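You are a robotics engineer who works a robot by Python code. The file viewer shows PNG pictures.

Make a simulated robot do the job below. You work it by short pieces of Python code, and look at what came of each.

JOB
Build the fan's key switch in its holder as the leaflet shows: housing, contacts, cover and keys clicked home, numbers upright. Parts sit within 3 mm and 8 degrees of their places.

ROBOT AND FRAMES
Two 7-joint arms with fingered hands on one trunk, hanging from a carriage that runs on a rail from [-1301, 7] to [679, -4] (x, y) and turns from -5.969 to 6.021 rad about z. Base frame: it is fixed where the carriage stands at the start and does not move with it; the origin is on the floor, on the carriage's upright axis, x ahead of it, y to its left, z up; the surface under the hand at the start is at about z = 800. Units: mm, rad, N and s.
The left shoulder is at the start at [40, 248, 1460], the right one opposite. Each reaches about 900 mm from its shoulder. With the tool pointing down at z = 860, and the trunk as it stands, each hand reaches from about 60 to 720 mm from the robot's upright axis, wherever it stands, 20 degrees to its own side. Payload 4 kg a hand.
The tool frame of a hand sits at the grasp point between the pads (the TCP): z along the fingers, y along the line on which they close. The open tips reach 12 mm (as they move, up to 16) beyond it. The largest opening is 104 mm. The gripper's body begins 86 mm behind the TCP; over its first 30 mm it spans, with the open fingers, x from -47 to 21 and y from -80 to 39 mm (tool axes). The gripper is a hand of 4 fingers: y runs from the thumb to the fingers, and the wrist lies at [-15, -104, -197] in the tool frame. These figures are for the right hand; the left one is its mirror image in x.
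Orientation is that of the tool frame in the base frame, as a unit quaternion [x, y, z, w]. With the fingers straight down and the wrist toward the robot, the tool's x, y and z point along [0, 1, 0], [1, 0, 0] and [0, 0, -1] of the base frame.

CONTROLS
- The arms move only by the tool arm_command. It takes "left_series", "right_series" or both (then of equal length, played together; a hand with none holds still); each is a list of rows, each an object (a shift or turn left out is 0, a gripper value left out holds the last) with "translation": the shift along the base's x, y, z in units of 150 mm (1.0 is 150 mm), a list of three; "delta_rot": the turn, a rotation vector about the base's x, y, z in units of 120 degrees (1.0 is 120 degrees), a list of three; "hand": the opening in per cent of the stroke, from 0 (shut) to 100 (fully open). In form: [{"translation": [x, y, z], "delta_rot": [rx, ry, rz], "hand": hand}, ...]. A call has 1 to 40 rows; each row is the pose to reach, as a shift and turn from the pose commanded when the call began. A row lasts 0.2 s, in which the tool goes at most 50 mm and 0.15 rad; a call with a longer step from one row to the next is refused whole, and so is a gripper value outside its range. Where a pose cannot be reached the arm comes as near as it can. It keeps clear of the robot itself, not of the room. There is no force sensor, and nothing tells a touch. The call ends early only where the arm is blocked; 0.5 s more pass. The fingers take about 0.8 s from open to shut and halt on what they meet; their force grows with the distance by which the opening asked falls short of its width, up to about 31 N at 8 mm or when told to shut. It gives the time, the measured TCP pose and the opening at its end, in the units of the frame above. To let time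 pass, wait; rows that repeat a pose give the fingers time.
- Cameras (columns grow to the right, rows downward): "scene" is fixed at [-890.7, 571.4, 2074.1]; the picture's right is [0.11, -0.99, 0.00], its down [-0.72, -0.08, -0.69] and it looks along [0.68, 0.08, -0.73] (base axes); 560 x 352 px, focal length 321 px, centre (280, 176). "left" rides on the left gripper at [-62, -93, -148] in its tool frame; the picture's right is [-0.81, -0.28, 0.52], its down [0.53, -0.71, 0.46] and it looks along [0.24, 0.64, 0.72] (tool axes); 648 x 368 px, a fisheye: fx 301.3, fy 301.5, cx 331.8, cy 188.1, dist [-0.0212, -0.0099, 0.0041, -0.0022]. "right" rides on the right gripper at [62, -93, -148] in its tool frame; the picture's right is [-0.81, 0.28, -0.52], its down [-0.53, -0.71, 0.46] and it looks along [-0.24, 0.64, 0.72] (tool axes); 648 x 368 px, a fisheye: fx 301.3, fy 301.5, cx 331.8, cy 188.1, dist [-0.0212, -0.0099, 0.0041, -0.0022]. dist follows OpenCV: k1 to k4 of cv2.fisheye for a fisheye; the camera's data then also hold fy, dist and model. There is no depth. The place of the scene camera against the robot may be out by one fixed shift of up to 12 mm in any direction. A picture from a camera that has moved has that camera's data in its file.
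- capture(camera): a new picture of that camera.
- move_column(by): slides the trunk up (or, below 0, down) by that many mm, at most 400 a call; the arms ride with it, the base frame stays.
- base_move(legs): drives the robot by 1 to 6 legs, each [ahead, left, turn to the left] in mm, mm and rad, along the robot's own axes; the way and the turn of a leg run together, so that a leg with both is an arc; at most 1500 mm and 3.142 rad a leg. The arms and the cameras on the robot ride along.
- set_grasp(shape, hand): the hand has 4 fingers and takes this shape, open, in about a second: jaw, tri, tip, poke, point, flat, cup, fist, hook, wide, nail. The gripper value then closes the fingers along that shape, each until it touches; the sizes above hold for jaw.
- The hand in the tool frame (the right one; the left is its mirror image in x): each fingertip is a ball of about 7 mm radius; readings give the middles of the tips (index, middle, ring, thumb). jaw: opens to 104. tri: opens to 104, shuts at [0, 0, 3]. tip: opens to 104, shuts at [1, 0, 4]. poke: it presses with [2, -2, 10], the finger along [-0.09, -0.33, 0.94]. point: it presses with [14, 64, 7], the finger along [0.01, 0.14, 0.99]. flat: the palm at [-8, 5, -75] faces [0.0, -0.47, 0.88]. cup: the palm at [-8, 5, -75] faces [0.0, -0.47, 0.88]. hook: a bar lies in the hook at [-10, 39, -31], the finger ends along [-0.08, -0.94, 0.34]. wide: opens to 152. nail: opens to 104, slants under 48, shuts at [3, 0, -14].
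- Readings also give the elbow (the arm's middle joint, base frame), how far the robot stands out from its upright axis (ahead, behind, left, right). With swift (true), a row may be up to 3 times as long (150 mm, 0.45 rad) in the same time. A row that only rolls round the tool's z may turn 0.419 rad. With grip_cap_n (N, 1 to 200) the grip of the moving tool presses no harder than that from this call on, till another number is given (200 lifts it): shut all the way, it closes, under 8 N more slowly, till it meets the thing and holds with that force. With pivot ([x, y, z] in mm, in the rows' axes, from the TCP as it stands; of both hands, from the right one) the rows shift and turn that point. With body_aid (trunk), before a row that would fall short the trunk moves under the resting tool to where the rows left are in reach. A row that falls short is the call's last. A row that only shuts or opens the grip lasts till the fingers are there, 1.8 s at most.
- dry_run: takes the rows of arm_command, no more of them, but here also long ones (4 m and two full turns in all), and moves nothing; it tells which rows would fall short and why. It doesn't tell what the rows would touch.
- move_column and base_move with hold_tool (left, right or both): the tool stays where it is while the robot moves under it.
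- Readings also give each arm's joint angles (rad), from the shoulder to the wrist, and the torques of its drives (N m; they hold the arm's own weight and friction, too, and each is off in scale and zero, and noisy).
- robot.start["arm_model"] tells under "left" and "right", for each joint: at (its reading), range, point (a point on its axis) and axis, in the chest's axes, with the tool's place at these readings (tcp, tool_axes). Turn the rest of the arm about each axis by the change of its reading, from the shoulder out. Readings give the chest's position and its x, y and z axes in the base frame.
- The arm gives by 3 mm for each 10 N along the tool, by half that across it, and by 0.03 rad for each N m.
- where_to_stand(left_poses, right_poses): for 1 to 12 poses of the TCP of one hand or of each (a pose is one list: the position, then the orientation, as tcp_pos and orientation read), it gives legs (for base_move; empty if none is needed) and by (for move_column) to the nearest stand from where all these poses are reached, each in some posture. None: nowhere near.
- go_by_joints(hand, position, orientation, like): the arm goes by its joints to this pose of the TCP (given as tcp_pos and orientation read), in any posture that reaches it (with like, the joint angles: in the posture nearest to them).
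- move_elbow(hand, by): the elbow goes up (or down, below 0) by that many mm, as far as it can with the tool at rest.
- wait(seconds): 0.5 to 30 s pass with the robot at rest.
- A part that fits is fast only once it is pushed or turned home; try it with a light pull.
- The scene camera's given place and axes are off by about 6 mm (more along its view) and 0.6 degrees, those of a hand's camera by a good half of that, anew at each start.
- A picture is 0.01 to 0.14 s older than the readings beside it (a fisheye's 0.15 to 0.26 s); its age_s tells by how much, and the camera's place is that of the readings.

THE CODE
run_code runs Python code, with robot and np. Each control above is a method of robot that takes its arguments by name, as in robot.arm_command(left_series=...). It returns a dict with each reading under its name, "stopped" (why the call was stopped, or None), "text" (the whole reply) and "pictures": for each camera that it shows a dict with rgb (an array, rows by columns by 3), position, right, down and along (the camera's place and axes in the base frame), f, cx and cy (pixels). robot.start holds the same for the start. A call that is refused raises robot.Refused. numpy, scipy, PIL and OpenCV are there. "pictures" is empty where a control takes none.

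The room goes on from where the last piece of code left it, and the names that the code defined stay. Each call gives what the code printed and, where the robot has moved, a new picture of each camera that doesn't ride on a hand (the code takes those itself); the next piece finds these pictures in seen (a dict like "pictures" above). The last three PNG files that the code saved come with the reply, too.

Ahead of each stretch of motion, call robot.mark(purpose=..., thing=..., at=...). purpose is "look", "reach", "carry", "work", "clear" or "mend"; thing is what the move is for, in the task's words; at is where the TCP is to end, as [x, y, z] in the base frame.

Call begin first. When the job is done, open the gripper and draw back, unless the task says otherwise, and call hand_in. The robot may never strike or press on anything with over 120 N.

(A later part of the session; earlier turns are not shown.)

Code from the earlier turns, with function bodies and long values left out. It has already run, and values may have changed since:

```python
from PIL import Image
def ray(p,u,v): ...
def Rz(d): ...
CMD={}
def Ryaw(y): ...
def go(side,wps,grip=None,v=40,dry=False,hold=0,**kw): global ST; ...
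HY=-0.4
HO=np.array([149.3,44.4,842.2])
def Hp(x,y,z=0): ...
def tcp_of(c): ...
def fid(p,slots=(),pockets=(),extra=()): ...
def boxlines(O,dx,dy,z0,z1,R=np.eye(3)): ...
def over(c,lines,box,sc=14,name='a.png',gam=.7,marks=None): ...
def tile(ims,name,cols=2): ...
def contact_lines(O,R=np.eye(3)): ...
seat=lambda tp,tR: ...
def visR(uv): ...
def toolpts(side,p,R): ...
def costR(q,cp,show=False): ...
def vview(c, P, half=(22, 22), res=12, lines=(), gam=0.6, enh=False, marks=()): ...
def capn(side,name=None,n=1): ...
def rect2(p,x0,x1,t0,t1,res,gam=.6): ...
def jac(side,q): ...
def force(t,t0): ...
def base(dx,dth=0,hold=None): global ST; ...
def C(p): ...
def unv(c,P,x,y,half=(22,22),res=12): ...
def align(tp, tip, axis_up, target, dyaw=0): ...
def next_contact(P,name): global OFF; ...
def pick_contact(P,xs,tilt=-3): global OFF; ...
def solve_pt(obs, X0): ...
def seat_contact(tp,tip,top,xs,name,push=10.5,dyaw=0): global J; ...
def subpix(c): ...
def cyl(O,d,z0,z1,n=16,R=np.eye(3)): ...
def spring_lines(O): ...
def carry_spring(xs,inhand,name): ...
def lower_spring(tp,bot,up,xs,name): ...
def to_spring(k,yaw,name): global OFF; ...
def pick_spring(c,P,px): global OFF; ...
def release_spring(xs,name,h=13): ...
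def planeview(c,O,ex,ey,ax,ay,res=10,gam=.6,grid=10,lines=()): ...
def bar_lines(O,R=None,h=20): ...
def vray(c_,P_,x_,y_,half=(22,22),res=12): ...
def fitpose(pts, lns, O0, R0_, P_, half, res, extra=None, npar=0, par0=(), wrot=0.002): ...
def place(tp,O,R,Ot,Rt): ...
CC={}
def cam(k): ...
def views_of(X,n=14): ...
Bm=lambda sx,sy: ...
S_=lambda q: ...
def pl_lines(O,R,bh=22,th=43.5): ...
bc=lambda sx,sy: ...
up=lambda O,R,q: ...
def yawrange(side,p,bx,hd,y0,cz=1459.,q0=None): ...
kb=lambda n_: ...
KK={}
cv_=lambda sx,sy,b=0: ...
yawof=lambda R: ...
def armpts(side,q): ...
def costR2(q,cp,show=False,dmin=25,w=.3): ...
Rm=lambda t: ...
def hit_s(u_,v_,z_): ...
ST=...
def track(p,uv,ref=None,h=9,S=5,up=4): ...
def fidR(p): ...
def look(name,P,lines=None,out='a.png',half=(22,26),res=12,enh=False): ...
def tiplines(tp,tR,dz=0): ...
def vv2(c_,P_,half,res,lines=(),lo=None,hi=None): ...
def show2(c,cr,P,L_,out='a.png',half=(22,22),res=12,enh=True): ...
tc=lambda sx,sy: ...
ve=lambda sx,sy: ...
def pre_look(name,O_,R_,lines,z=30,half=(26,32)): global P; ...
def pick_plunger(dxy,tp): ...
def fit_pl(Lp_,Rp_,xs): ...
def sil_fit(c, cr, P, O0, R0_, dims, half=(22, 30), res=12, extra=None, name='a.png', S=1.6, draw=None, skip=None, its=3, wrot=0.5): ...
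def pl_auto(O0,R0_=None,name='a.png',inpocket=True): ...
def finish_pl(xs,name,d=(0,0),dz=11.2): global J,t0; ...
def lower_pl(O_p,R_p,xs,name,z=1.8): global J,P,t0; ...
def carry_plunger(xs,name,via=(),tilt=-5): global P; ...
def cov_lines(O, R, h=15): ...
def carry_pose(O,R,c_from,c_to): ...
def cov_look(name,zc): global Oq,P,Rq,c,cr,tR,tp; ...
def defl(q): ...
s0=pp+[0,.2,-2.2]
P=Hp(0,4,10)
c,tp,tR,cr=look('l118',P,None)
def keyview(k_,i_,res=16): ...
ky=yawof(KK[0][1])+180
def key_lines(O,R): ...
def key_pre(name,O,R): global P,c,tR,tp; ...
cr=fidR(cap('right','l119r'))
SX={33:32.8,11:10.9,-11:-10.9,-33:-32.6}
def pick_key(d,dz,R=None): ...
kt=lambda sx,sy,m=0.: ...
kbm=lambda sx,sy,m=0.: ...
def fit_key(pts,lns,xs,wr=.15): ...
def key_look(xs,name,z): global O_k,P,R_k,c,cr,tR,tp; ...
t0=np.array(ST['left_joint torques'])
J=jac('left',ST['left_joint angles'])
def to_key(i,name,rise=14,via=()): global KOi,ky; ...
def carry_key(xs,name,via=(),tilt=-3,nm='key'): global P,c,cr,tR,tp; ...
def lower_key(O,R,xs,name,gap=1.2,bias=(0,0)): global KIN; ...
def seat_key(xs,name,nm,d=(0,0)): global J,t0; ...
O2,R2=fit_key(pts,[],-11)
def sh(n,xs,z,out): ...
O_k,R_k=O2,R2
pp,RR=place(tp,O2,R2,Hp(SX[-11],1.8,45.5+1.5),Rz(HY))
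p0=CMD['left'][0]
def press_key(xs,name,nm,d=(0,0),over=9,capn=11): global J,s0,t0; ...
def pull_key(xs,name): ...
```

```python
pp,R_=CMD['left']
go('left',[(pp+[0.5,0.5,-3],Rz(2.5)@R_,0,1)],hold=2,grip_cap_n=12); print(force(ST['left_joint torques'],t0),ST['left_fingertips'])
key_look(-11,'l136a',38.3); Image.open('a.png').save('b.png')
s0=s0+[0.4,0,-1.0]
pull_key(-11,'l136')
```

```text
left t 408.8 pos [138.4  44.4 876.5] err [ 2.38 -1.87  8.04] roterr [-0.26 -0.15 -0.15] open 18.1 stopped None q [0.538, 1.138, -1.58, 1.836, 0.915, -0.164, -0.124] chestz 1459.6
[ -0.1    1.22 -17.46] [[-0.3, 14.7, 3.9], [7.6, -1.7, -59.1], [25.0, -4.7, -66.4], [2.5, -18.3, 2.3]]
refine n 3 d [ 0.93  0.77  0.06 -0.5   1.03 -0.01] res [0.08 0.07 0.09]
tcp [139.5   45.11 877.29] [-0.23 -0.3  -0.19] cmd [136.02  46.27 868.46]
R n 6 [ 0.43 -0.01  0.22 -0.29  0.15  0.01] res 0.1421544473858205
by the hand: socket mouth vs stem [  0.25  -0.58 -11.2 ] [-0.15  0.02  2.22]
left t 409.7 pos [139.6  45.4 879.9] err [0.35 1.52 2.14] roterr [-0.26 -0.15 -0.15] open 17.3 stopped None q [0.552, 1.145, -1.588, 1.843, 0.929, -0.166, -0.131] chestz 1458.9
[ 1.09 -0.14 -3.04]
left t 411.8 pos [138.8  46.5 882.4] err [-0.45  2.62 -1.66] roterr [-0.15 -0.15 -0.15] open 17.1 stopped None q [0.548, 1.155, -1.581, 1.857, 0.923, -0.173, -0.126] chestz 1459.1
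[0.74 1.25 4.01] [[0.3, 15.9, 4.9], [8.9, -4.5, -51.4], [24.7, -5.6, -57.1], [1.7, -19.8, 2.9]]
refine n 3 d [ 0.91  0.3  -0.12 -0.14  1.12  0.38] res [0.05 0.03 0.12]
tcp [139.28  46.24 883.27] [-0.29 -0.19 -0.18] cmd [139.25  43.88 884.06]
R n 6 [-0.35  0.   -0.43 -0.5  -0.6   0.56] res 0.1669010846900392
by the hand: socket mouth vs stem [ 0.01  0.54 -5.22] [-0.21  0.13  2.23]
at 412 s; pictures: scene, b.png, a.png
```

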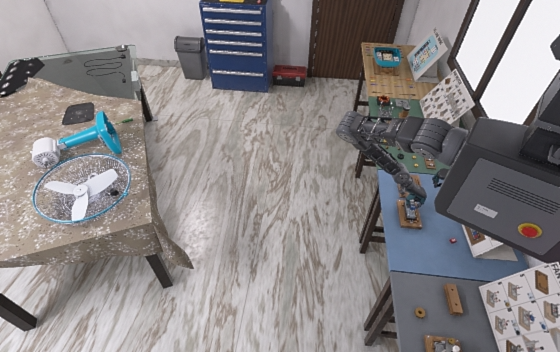

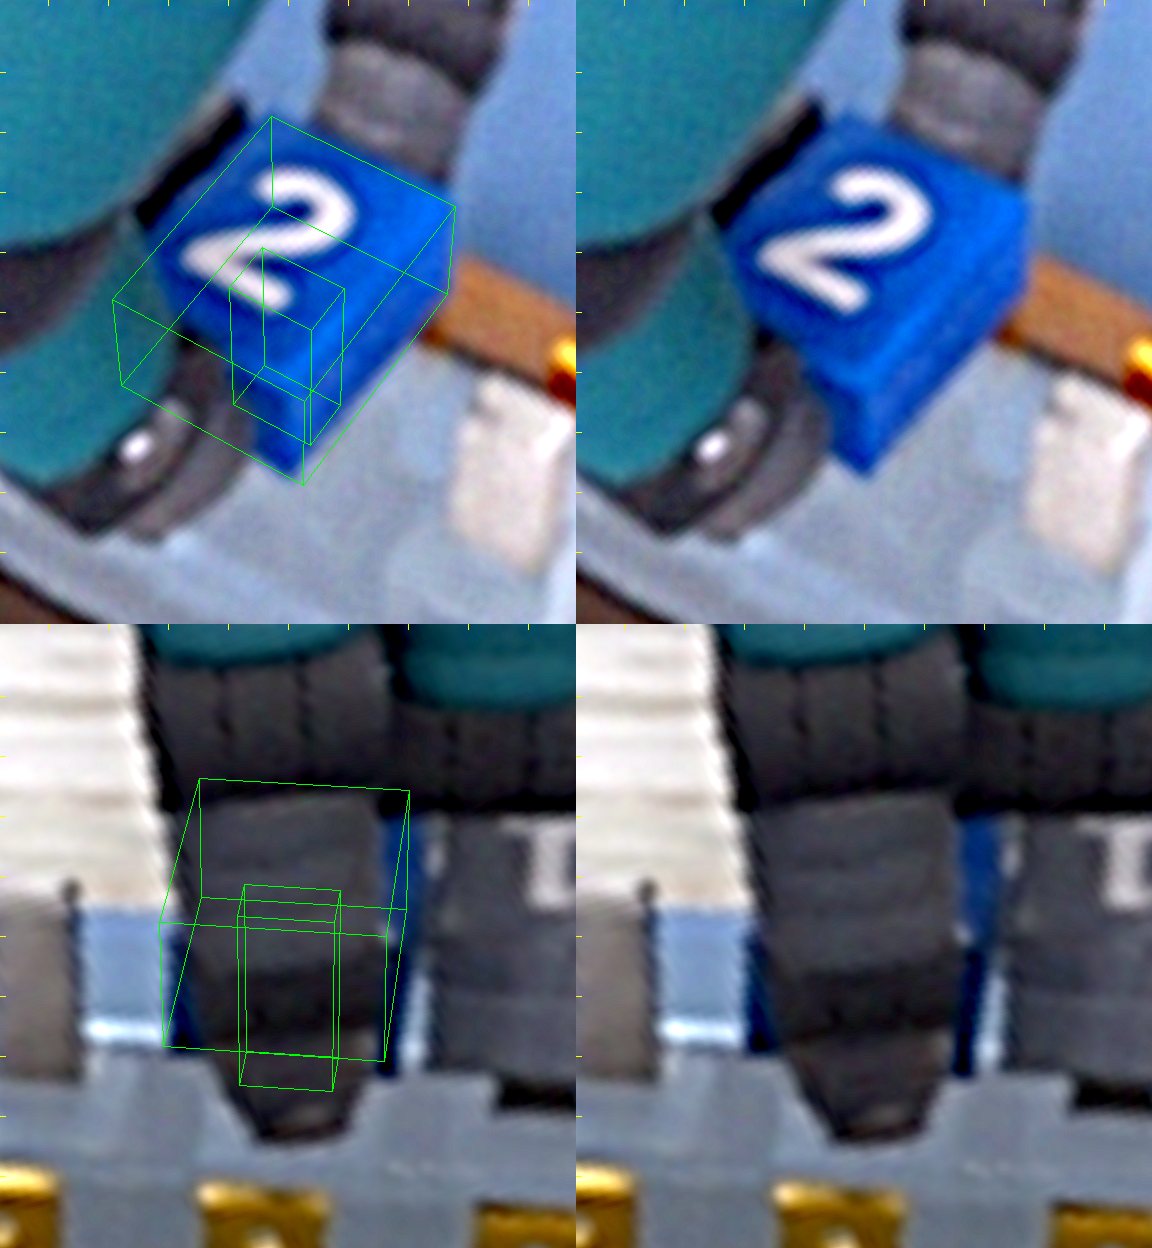

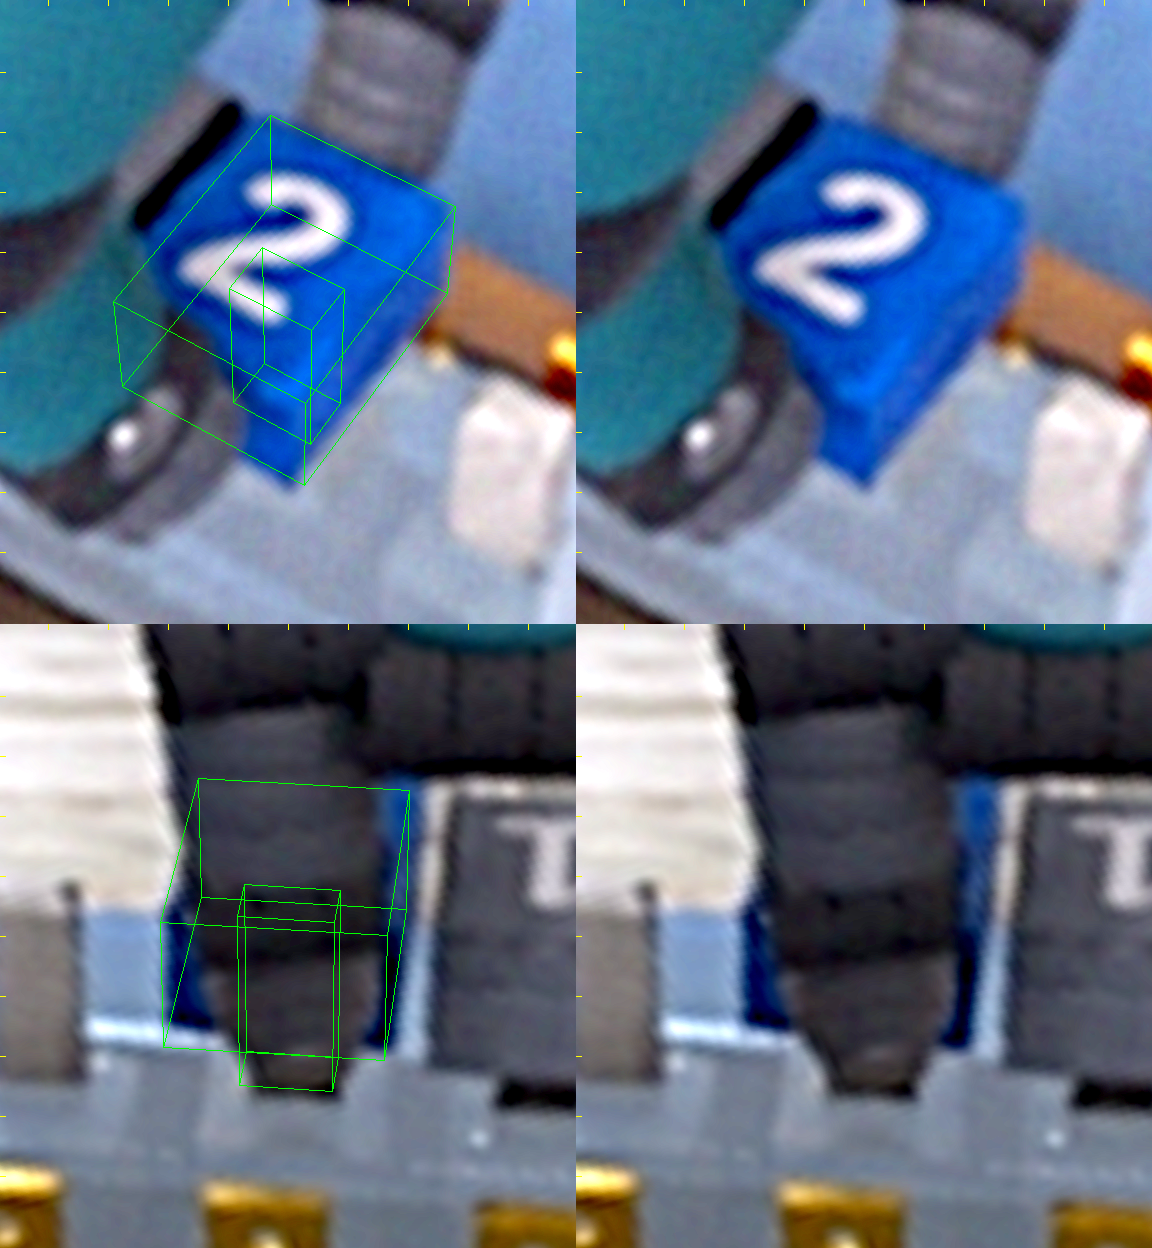

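```python
print({k:v for k,v in ST.items() if k not in('text','pictures')})
print(KK); print(CMD['right'])
pR,RR_=CMD['right']; print('right wrist',pR+RR_@[-15,-104,-197])
Rl=Ryaw(-63.3); print('left wrist at pick',np.array([21,-135,812])+Rl@[15,-104,-197],'cam',np.array([21,-135,812])+Rl@[-62,-93,-148])
sc=seen['scene']['rgb']; Image.fromarray(sc[130:300,360:560]).resize((1200,1020),Image.BICUBIC).save('a.png')
Image.fromarray(c['rgb']).resize((1296,736),Image.BICUBIC).save('b.png')
```

```text
{'stopped': None, 'clock': 411.8, 'left_tcp_pos': [138.8, 46.5, 882.4], 'left_orientation': [0.999, 0.028, -0.026, 0.019], 'left_opening': 17.1, 'left_shape': 'tip', 'left_fingertips': [[0.3, 15.9, 4.9], [8.9, -4.5, -51.4], [24.7, -5.6, -57.1], [1.7, -19.8, 2.9]], 'left_joint angles': [0.548, 1.155, -1.581, 1.857, 0.923, -0.173, -0.126], 'left_joint torques': [9.52, 8.09, 5.31, 4.54, 0.13, 0.83, 0.01], 'left_elbow': [127.8, 408.1, 1324.9], 'right_tcp_pos': [282.1, -90.9, 888.9], 'right_orientation': [0.216, 0.969, 0.075, 0.09], 'right_opening': 0.2, 'right_shape': 'jaw', 'right_fingertips': [[6.3, 2.6, 4.0], [-7.8, 3.2, 4.2], [-27.7, 4.7, -0.2], [-1.2, -1.0, 0.9]], 'right_joint angles': [0.791, -0.147, -1.354, 0.567, 1.813, -0.621, -1.555], 'right_joint torques': [15.33, -6.44, 4.81, 4.09, 0.54, 0.11, 0.09], 'right_elbow': [-84.6, -280.4, 1240.9], "left joints allow a turn about the tool's z of": [0.0, -2.793], 'trunk travel left (down, up)': [-582.0, 181.0], 'robot x, y, heading': [-236.5, 1.0, -0.505], 'stands out': [549.0, 94.0, 602.0, 312.0], 'chest position': [-236.9, 0.7, 1459.1], 'chest axes': [[0.8754, -0.4835, -0.0001], [0.4835, 0.8754, -0.0002], [0.0002, 0.0001, 1.0]]}
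{1: (array([ 70.  , -50.13, 812.23]), array([[ 0.9 ,  0.43,  0.  ],
       [-0.43,  0.9 , -0.  ],
       [-0.  ,  0.  ,  1.  ]]), array([18.32, 23.01, 11.75])), 3: (array([  21.  , -135.19,  812.77]), array([[ 0.89, -0.45,  0.  ],
       [ 0.45,  0.89, -0.  ],
       [-0.  ,  0.  ,  1.  ]]), array([18.23, 23.07, 12.09])), 2: (array([-12.87,  22.28, 811.77]), array([[-0.23, -0.97, -0.  ],
       [ 0.97, -0.23, -0.  ],
       [ 0.  , -0.  ,  1.  ]]), array([18.18, 22.92, 11.49])), 0: (array([-17.76, 125.49, 812.  ]), array([[-0.56,  0.83, -0.  ],
       [-0.83, -0.56, -0.  ],
       [-0.  ,  0.  ,  1.  ]]), array([19.3 , 24.5 , 10.58]))}
(array([284.  , -90.39, 889.75]), array([[-0.89,  0.4 ,  0.21],
       [ 0.43,  0.9 ,  0.11],
       [-0.14,  0.19, -0.97]]))
right wrist [ 214.1  -211.42 1063.87]
left wrist at pick [ -12.33  -35.35 1009.  ] cam [-76.18 -79.77 960.  ]
at 412 s; pictures: a.png, b.png
```

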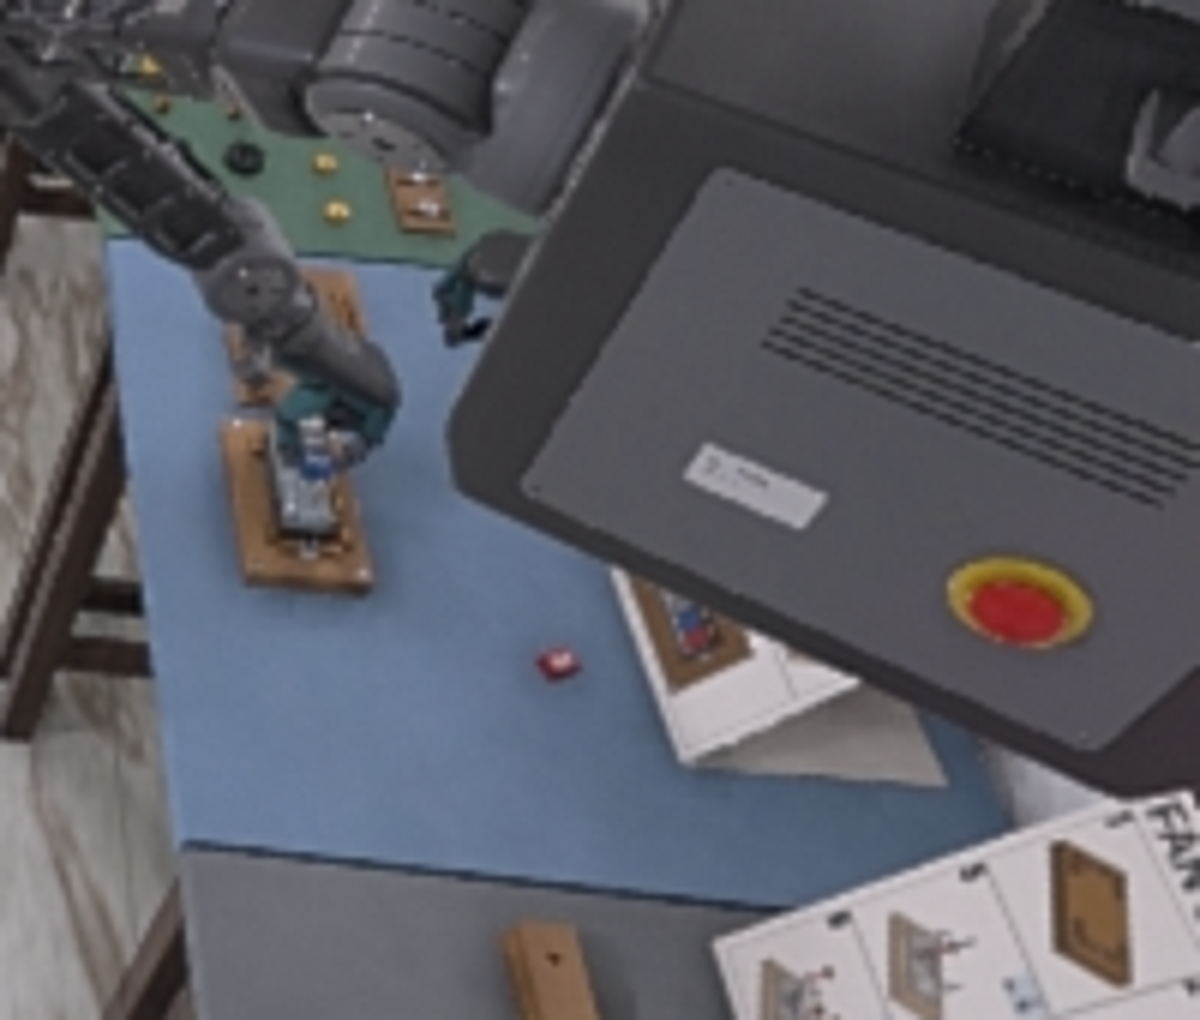

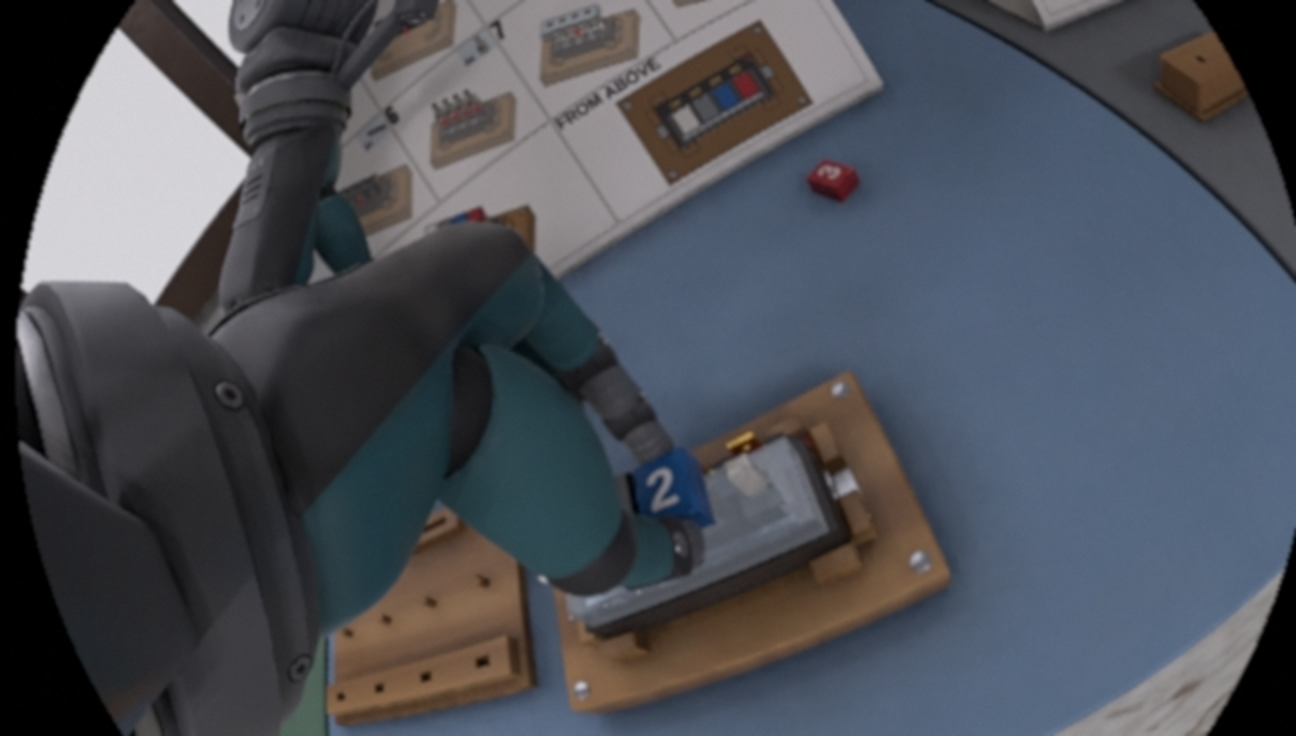

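```python
def hit(c_,u,v,z):
    d=np.array(ray(c_,u,v)); p=np.array(c_['position']); return p+d*(z-p[2])/d[2]
for u,v in [(882,90),(700,195),(565,275)]: print(hit(c,u/2-.25,v/2-.25,800))
print('key',hit(c,832/2-.25,174/2-.25,812))
vv2(c,[21,-135,808],(30,25),14,key_lines(np.array([21,-135.2,812]),KK[3][1])).save('a.png')
```

```text
[ -54.17 -208.32  800.  ]
[  96.66 -200.5   800.  ]
[ 208.23 -202.55  800.  ]
key [  20.22 -134.96  812.  ]
at 412 s; pictures: a.png
```

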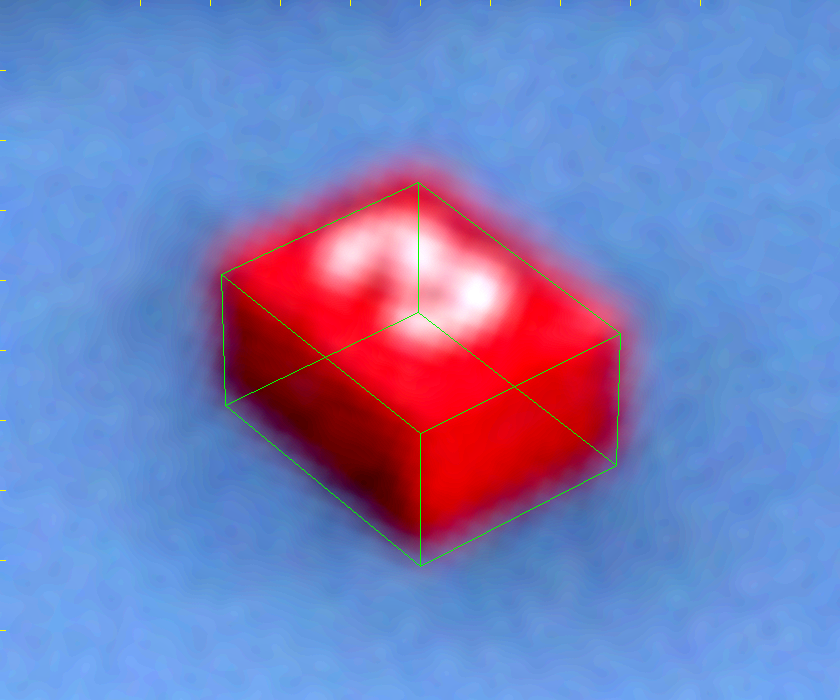

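```python
to_key(3,'l137',rise=16)
```

```text
left t 412.9 pos [139.8  44.9 883.5] err [ 0.55  1.02 -0.56] roterr [-0.15 -0.15 -0.15] open 36.2 stopped None q [0.55, 1.157, -1.581, 1.859, 0.923, -0.175, -0.126] chestz 1459.1
[[0.9, 24.7, 4.3], [8.4, -3.8, -47.7], [25.5, -7.4, -56.4], [1.0, -26.1, 3.1]]
left t 415.8 pos [  20.5 -135.2  832.9] err [-0.5   0.79 -0.5 ] roterr [-0.2  -0.16 -0.14] open 38.8 stopped None q [-0.017, 0.445, -1.08, 1.691, -0.22, -0.74, 0.696] chestz 1460.7
tcp [  20.46 -134.69  833.04] read [  20.5 -135.2  832.9] cmd [  21.   -135.99  833.4 ] [[0.9, 27.8, 3.7], [9.0, -4.5, -46.9], [25.5, -7.4, -56.4], [0.4, -27.6, 2.9]]
R n 6 [-0.35  0.11 -0.17 -0.32 -0.34  0.59] res 0.15086406985864187
at 416 s; pictures: scene, a.png, b.png, c.png
```

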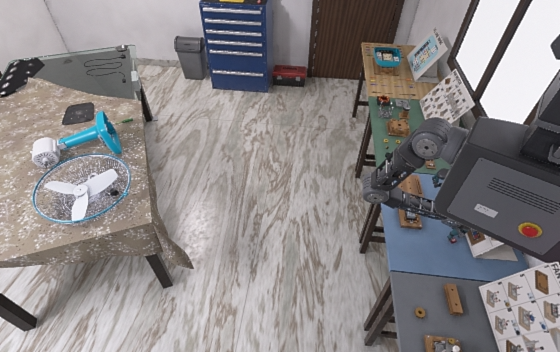

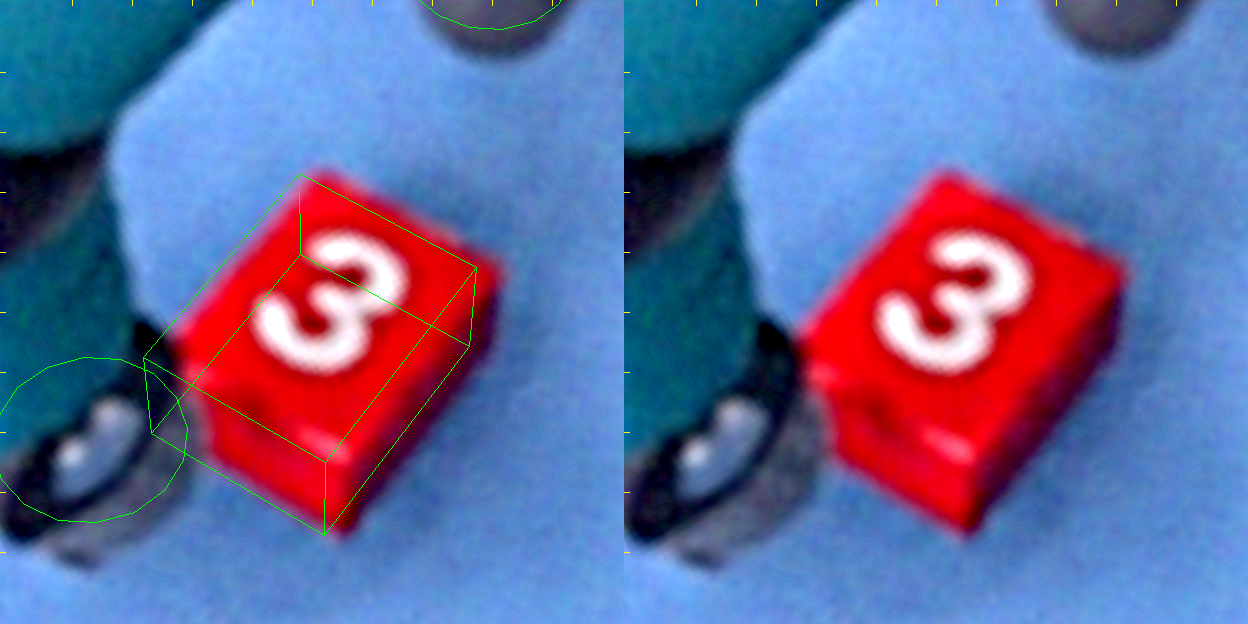

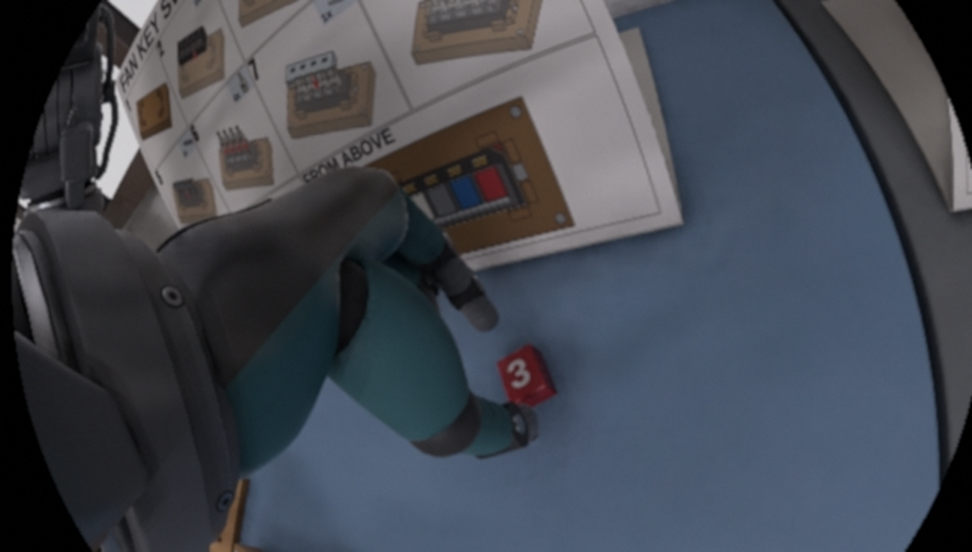

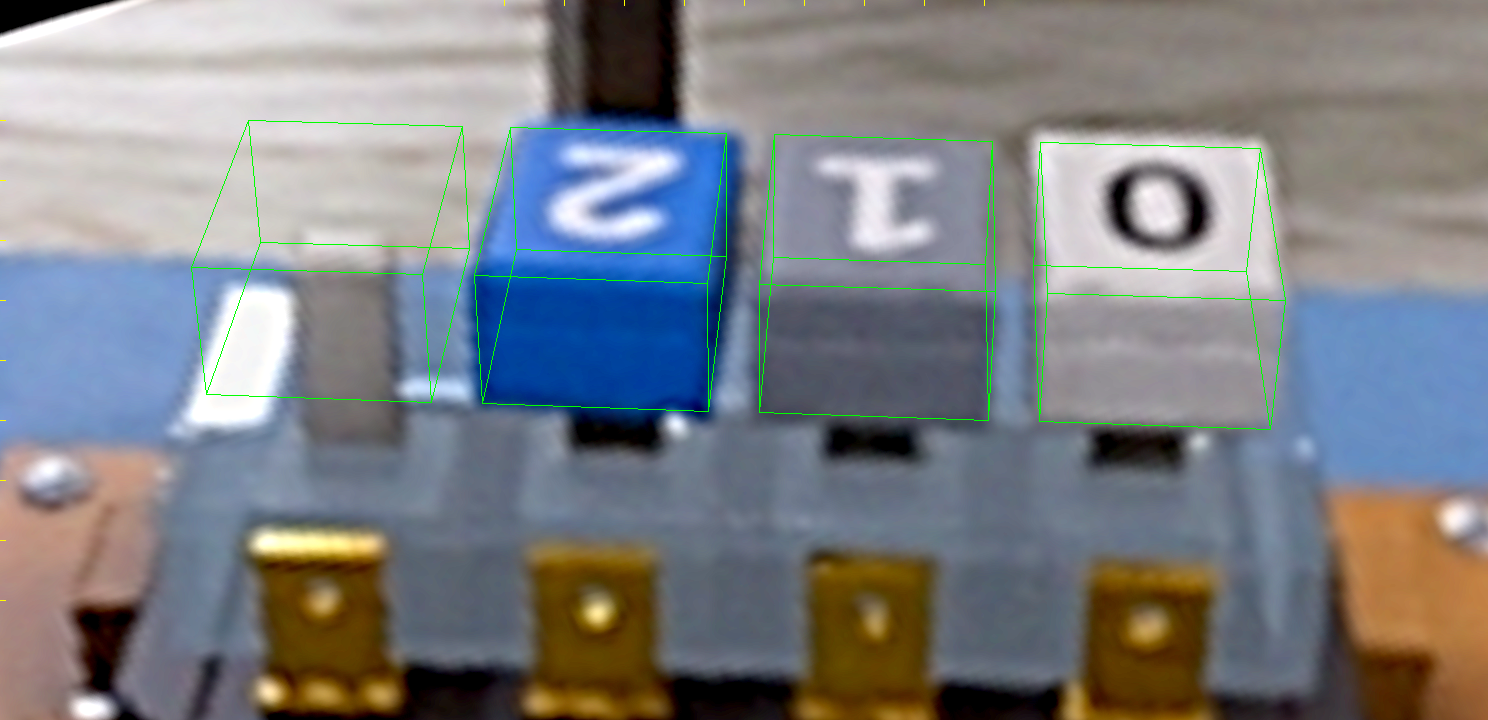

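```python
pts=[(c,322,171,kt(1,-1)),(c,505,265,kt(-1,-1)),(c,346,457,kt(-1,1)),(c,343,538,kbm(-1,1))]
W=[]
for _,x,y,loc in pts:
    d=vray(c,P,x,y,(26,26),12); z=812+loc[2]; w=c['position']+d*(z-c['position'][2])/d[2]; W.append(w); print(w, w-KK[3][1]@np.array(loc))
W=np.array(W); print('yaw',np.degrees(np.arctan2(*(W[0]-W[1])[[1,0]])),np.degrees(np.arctan2(*(W[2]-W[1])[[1,0]]))-90, np.linalg.norm(W[0]-W[1]),np.linalg.norm(W[2]-W[1]))
print('centre',(W[0]+W[2])/2,'pinch',tp+tR@np.mean(np.array(ST['left_fingertips'])[[0,3]],0), ky)
```

```text
[  33.49 -143.23  812.  ] [  20.28 -137.01  812.  ]
[  17.2  -151.76  812.  ] [  20.06 -137.44  812.  ]
[   7.4  -130.67  812.  ] [  20.61 -136.89  812.  ]
[   6.84 -130.22  800.  ] [  20.05 -136.44  812.  ]
yaw 27.642270114161807 24.924557996045948 18.393570247391654 23.254941342355934
centre [  20.45 -136.95  812.  ] pinch [  21.09 -134.5   829.74] 26.736155897603382
at 416 s; pictures: none, as the robot has not moved
```

```python
pick_key((-0.7,-2.3),-21.8)
print(ST['left_opening'])
if 12<ST['left_opening']<22:
    carry_key(-33,'l138',via=[(np.array([65,-40,912.]),Ryaw(-77))],nm='red key 3')
```

```text
left t 417.6 pos [  20.9 -137.8  811.8] err [0.6  0.49 0.2 ] roterr [-0.2  -0.16 -0.14] open 22.1 stopped None q [-0.005, 0.415, -1.093, 1.609, -0.244, -0.695, 0.723] chestz 1460.3
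[[0.1, 18.6, 4.1], [9.0, -4.5, -46.9], [25.5, -7.4, -56.4], [-1.9, -20.6, 3.8]]
22.1
at 418 s; pictures: scene
```

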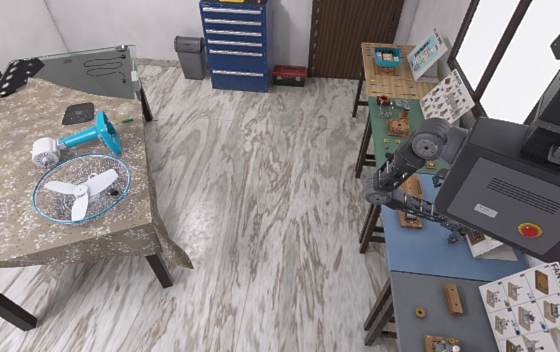

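```python
key_pre('l138p',np.array([20.3,-137,812.]),Rz(26.5)); print(force(ST['left_joint torques'],np.array(ST['left_joint torques'])))
```

```text
tcp [  20.11 -136.38  811.25] read [  20.9 -137.8  811.8] cmd [  20.3  -138.29  811.6 ] [[0.1, 18.6, 4.1], [9.0, -4.5, -46.9], [25.5, -7.4, -56.4], [-1.9, -20.6, 3.8]]
[0. 0. 0.]
at 418 s; pictures: a.png, b.png
```

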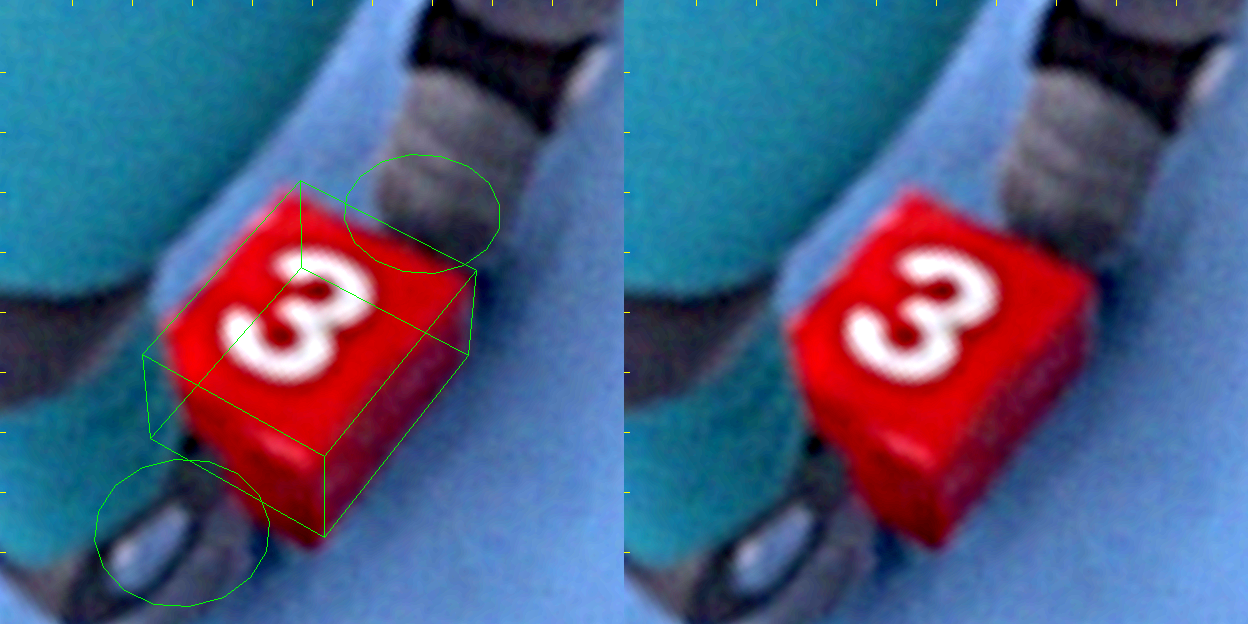

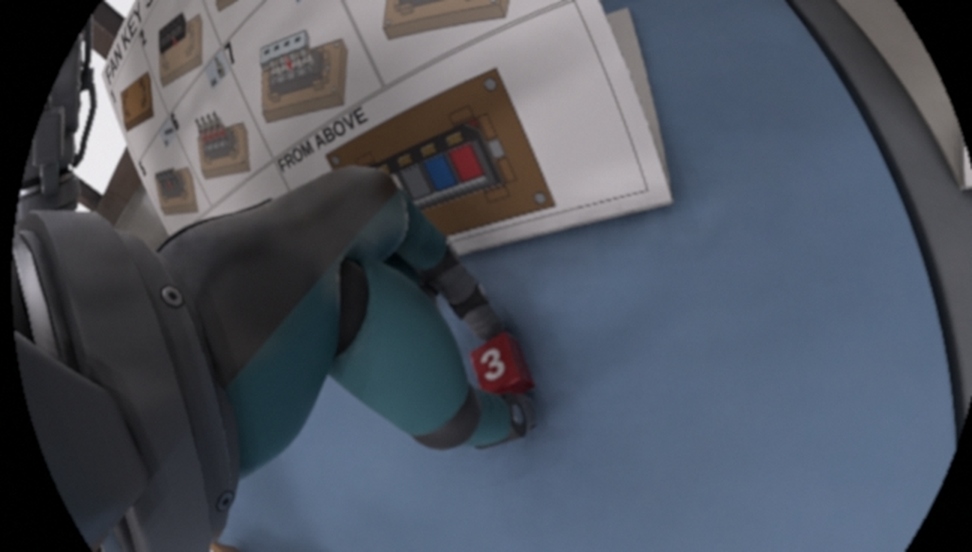

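```python
pp=CMD['left'][0]
go('left',[(pp+[0,0,1.0],None,0,1)],hold=2,grip_cap_n=6); print(ST['left_fingertips'])
if 12<ST['left_opening']<20.5:
    carry_key(-33,'l138',via=[(np.array([65,-40,912.]),Ryaw(-77))],nm='red key 3')
else: key_pre('l138q',np.array([20.3,-137,812.]),Rz(26.5))
```

```text
left t 418.9 pos [  20.2 -136.6  813. ] err [-0.1   1.69  0.4 ] roterr [-0.2  -0.16 -0.14] open 17.0 stopped None q [-0.007, 0.417, -1.093, 1.613, -0.246, -0.695, 0.724] chestz 1460.3
[[0.0, 15.9, 3.4], [7.7, -3.3, -56.2], [24.7, -5.4, -63.9], [0.7, -18.6, 2.3]]
left t 422.2 pos [115.9  47.9 891.6] err [-0.41  2.17  0.6 ] roterr [-0.21 -0.23  0.15] open 16.4 stopped None q [0.374, 1.18, -1.433, 1.937, 0.648, -0.199, 0.01] chestz 1460.4
[[0.5, 15.8, 3.7], [8.2, -1.9, -59.3], [24.5, -4.3, -64.6], [0.7, -18.6, 2.3]]
refine n 3 d [ 1.47  0.15 -0.37 -0.24  1.36  0.02] res [0.02 0.01 0.13]
tcp [116.58  48.2  891.91] [-0.16 -0.15  0.06] cmd [116.31  45.73 891.  ]
R n 6 [-0.4   0.13 -0.14 -0.32 -0.34  0.77] res 0.13969924422221425
at 422 s; pictures: scene, a.png
```

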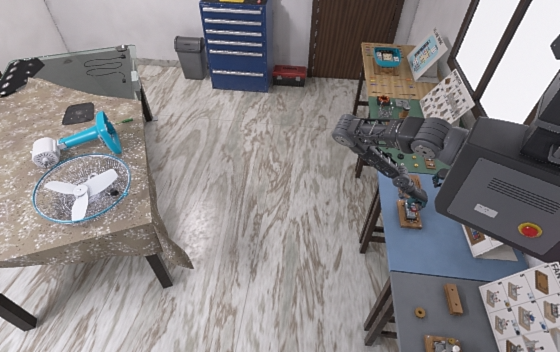

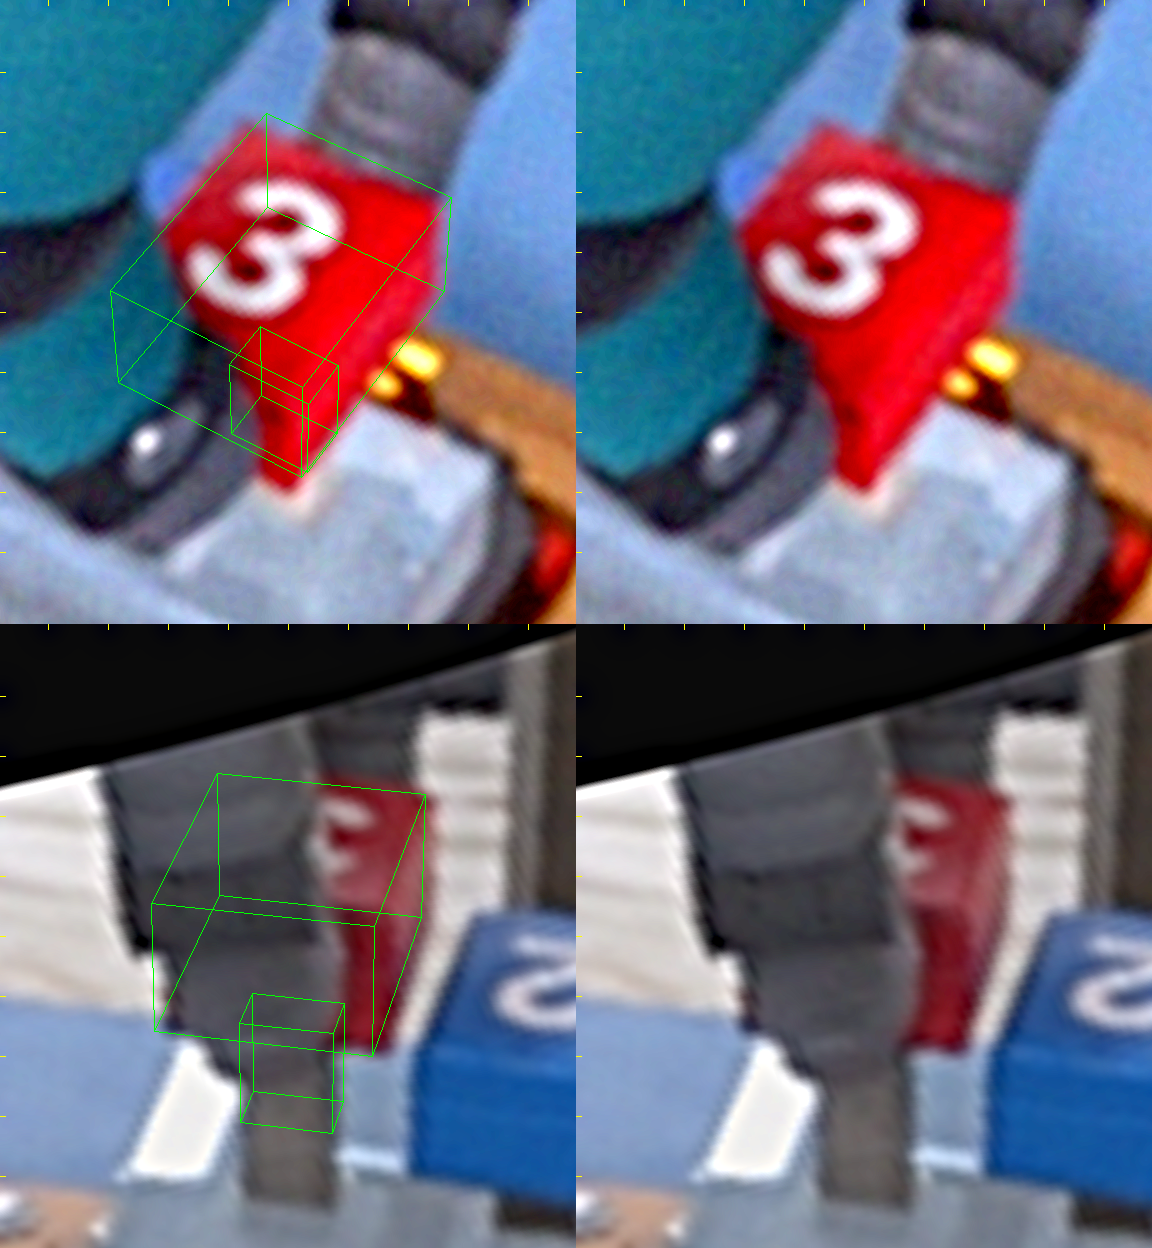

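```python
pts=[(c,250,122,kt(1,-1)),(c,440,203,kt(-1,-1)),(c,440,293,kbm(-1,-1)),(c,288,492,kbm(-1,1)),
(cr,436,174,kt(1,1)),(cr,392,286,kt(1,-1)),(cr,390,426,kbm(1,-1)),(cr,165,404,kbm(-1,-1))]
O_k,R_k=fit_key(pts,[],-33)
```

```text
O [117.31  48.01 891.13] rot [-4.03 -0.66  0.01] par [] res [ 0.1 -0.1  0.1  0.2  0.3 -0.2  0.6  0.3  0.  -0.1 -0.3  0.1 -0.2 -0.1 -0.1 -0.4 -0.2 -0.2 -0.5 -0.   0.1  0.1  0.1  0.1]
socket mouth vs stem [0.74 0.74 3.46] pinch [-0.15  1.59 -2.19]
at 422 s; pictures: a.png
```

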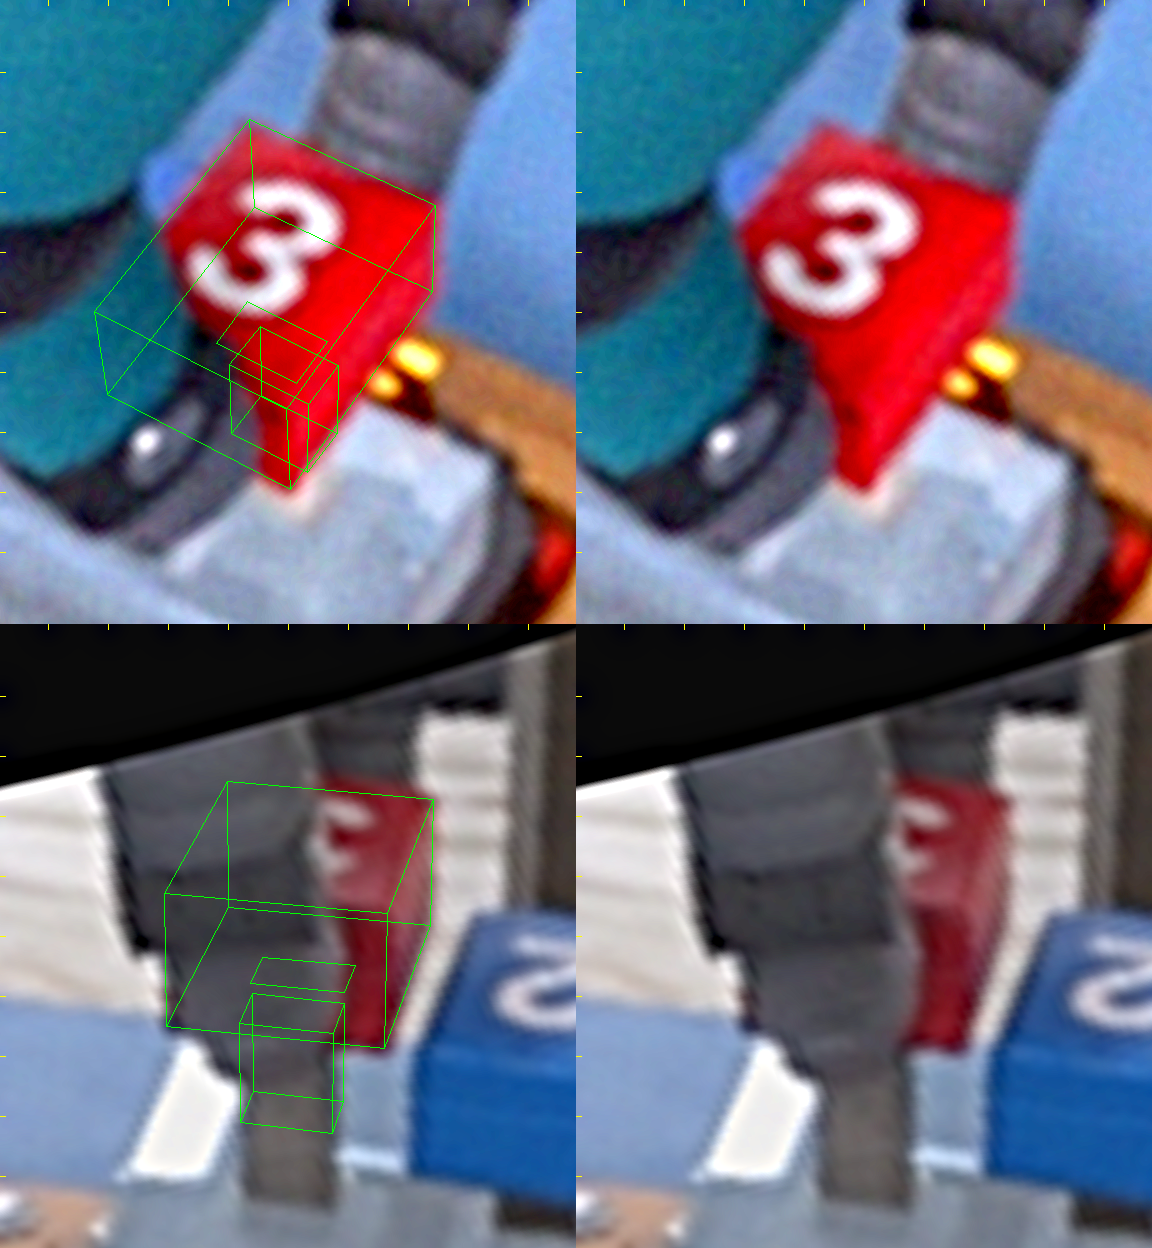

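```python
lower_key(O_k,R_k,-33,'l139',bias=(0,1.0))
```

```text
[-0.59 -0.63 -2.21]
left t 426.1 pos [117.   46.3 889.7] err [1.27 1.2  0.91] roterr [ 0.11 -0.43  0.19] open 14.7 stopped None q [0.414, 1.157, -1.447, 1.946, 0.675, -0.311, 0.005] chestz 1460.4
refine n 3 d [ 0.95 -0.86 -0.11  0.7   0.65 -1.3 ] res [0.1  0.11 0.13]
tcp [115.8   47.11 890.15] [ 0.1  -0.28  0.12] cmd [115.73  45.1  888.79]
R n 6 [-0.49  0.06 -0.17 -0.43 -0.42  0.81] res 0.1134997117020049
by the hand: socket mouth vs stem [-0.16  0.6   1.66] [ 0.26 -0.12 -0.34]
at 426 s; pictures: scene, a.png
```

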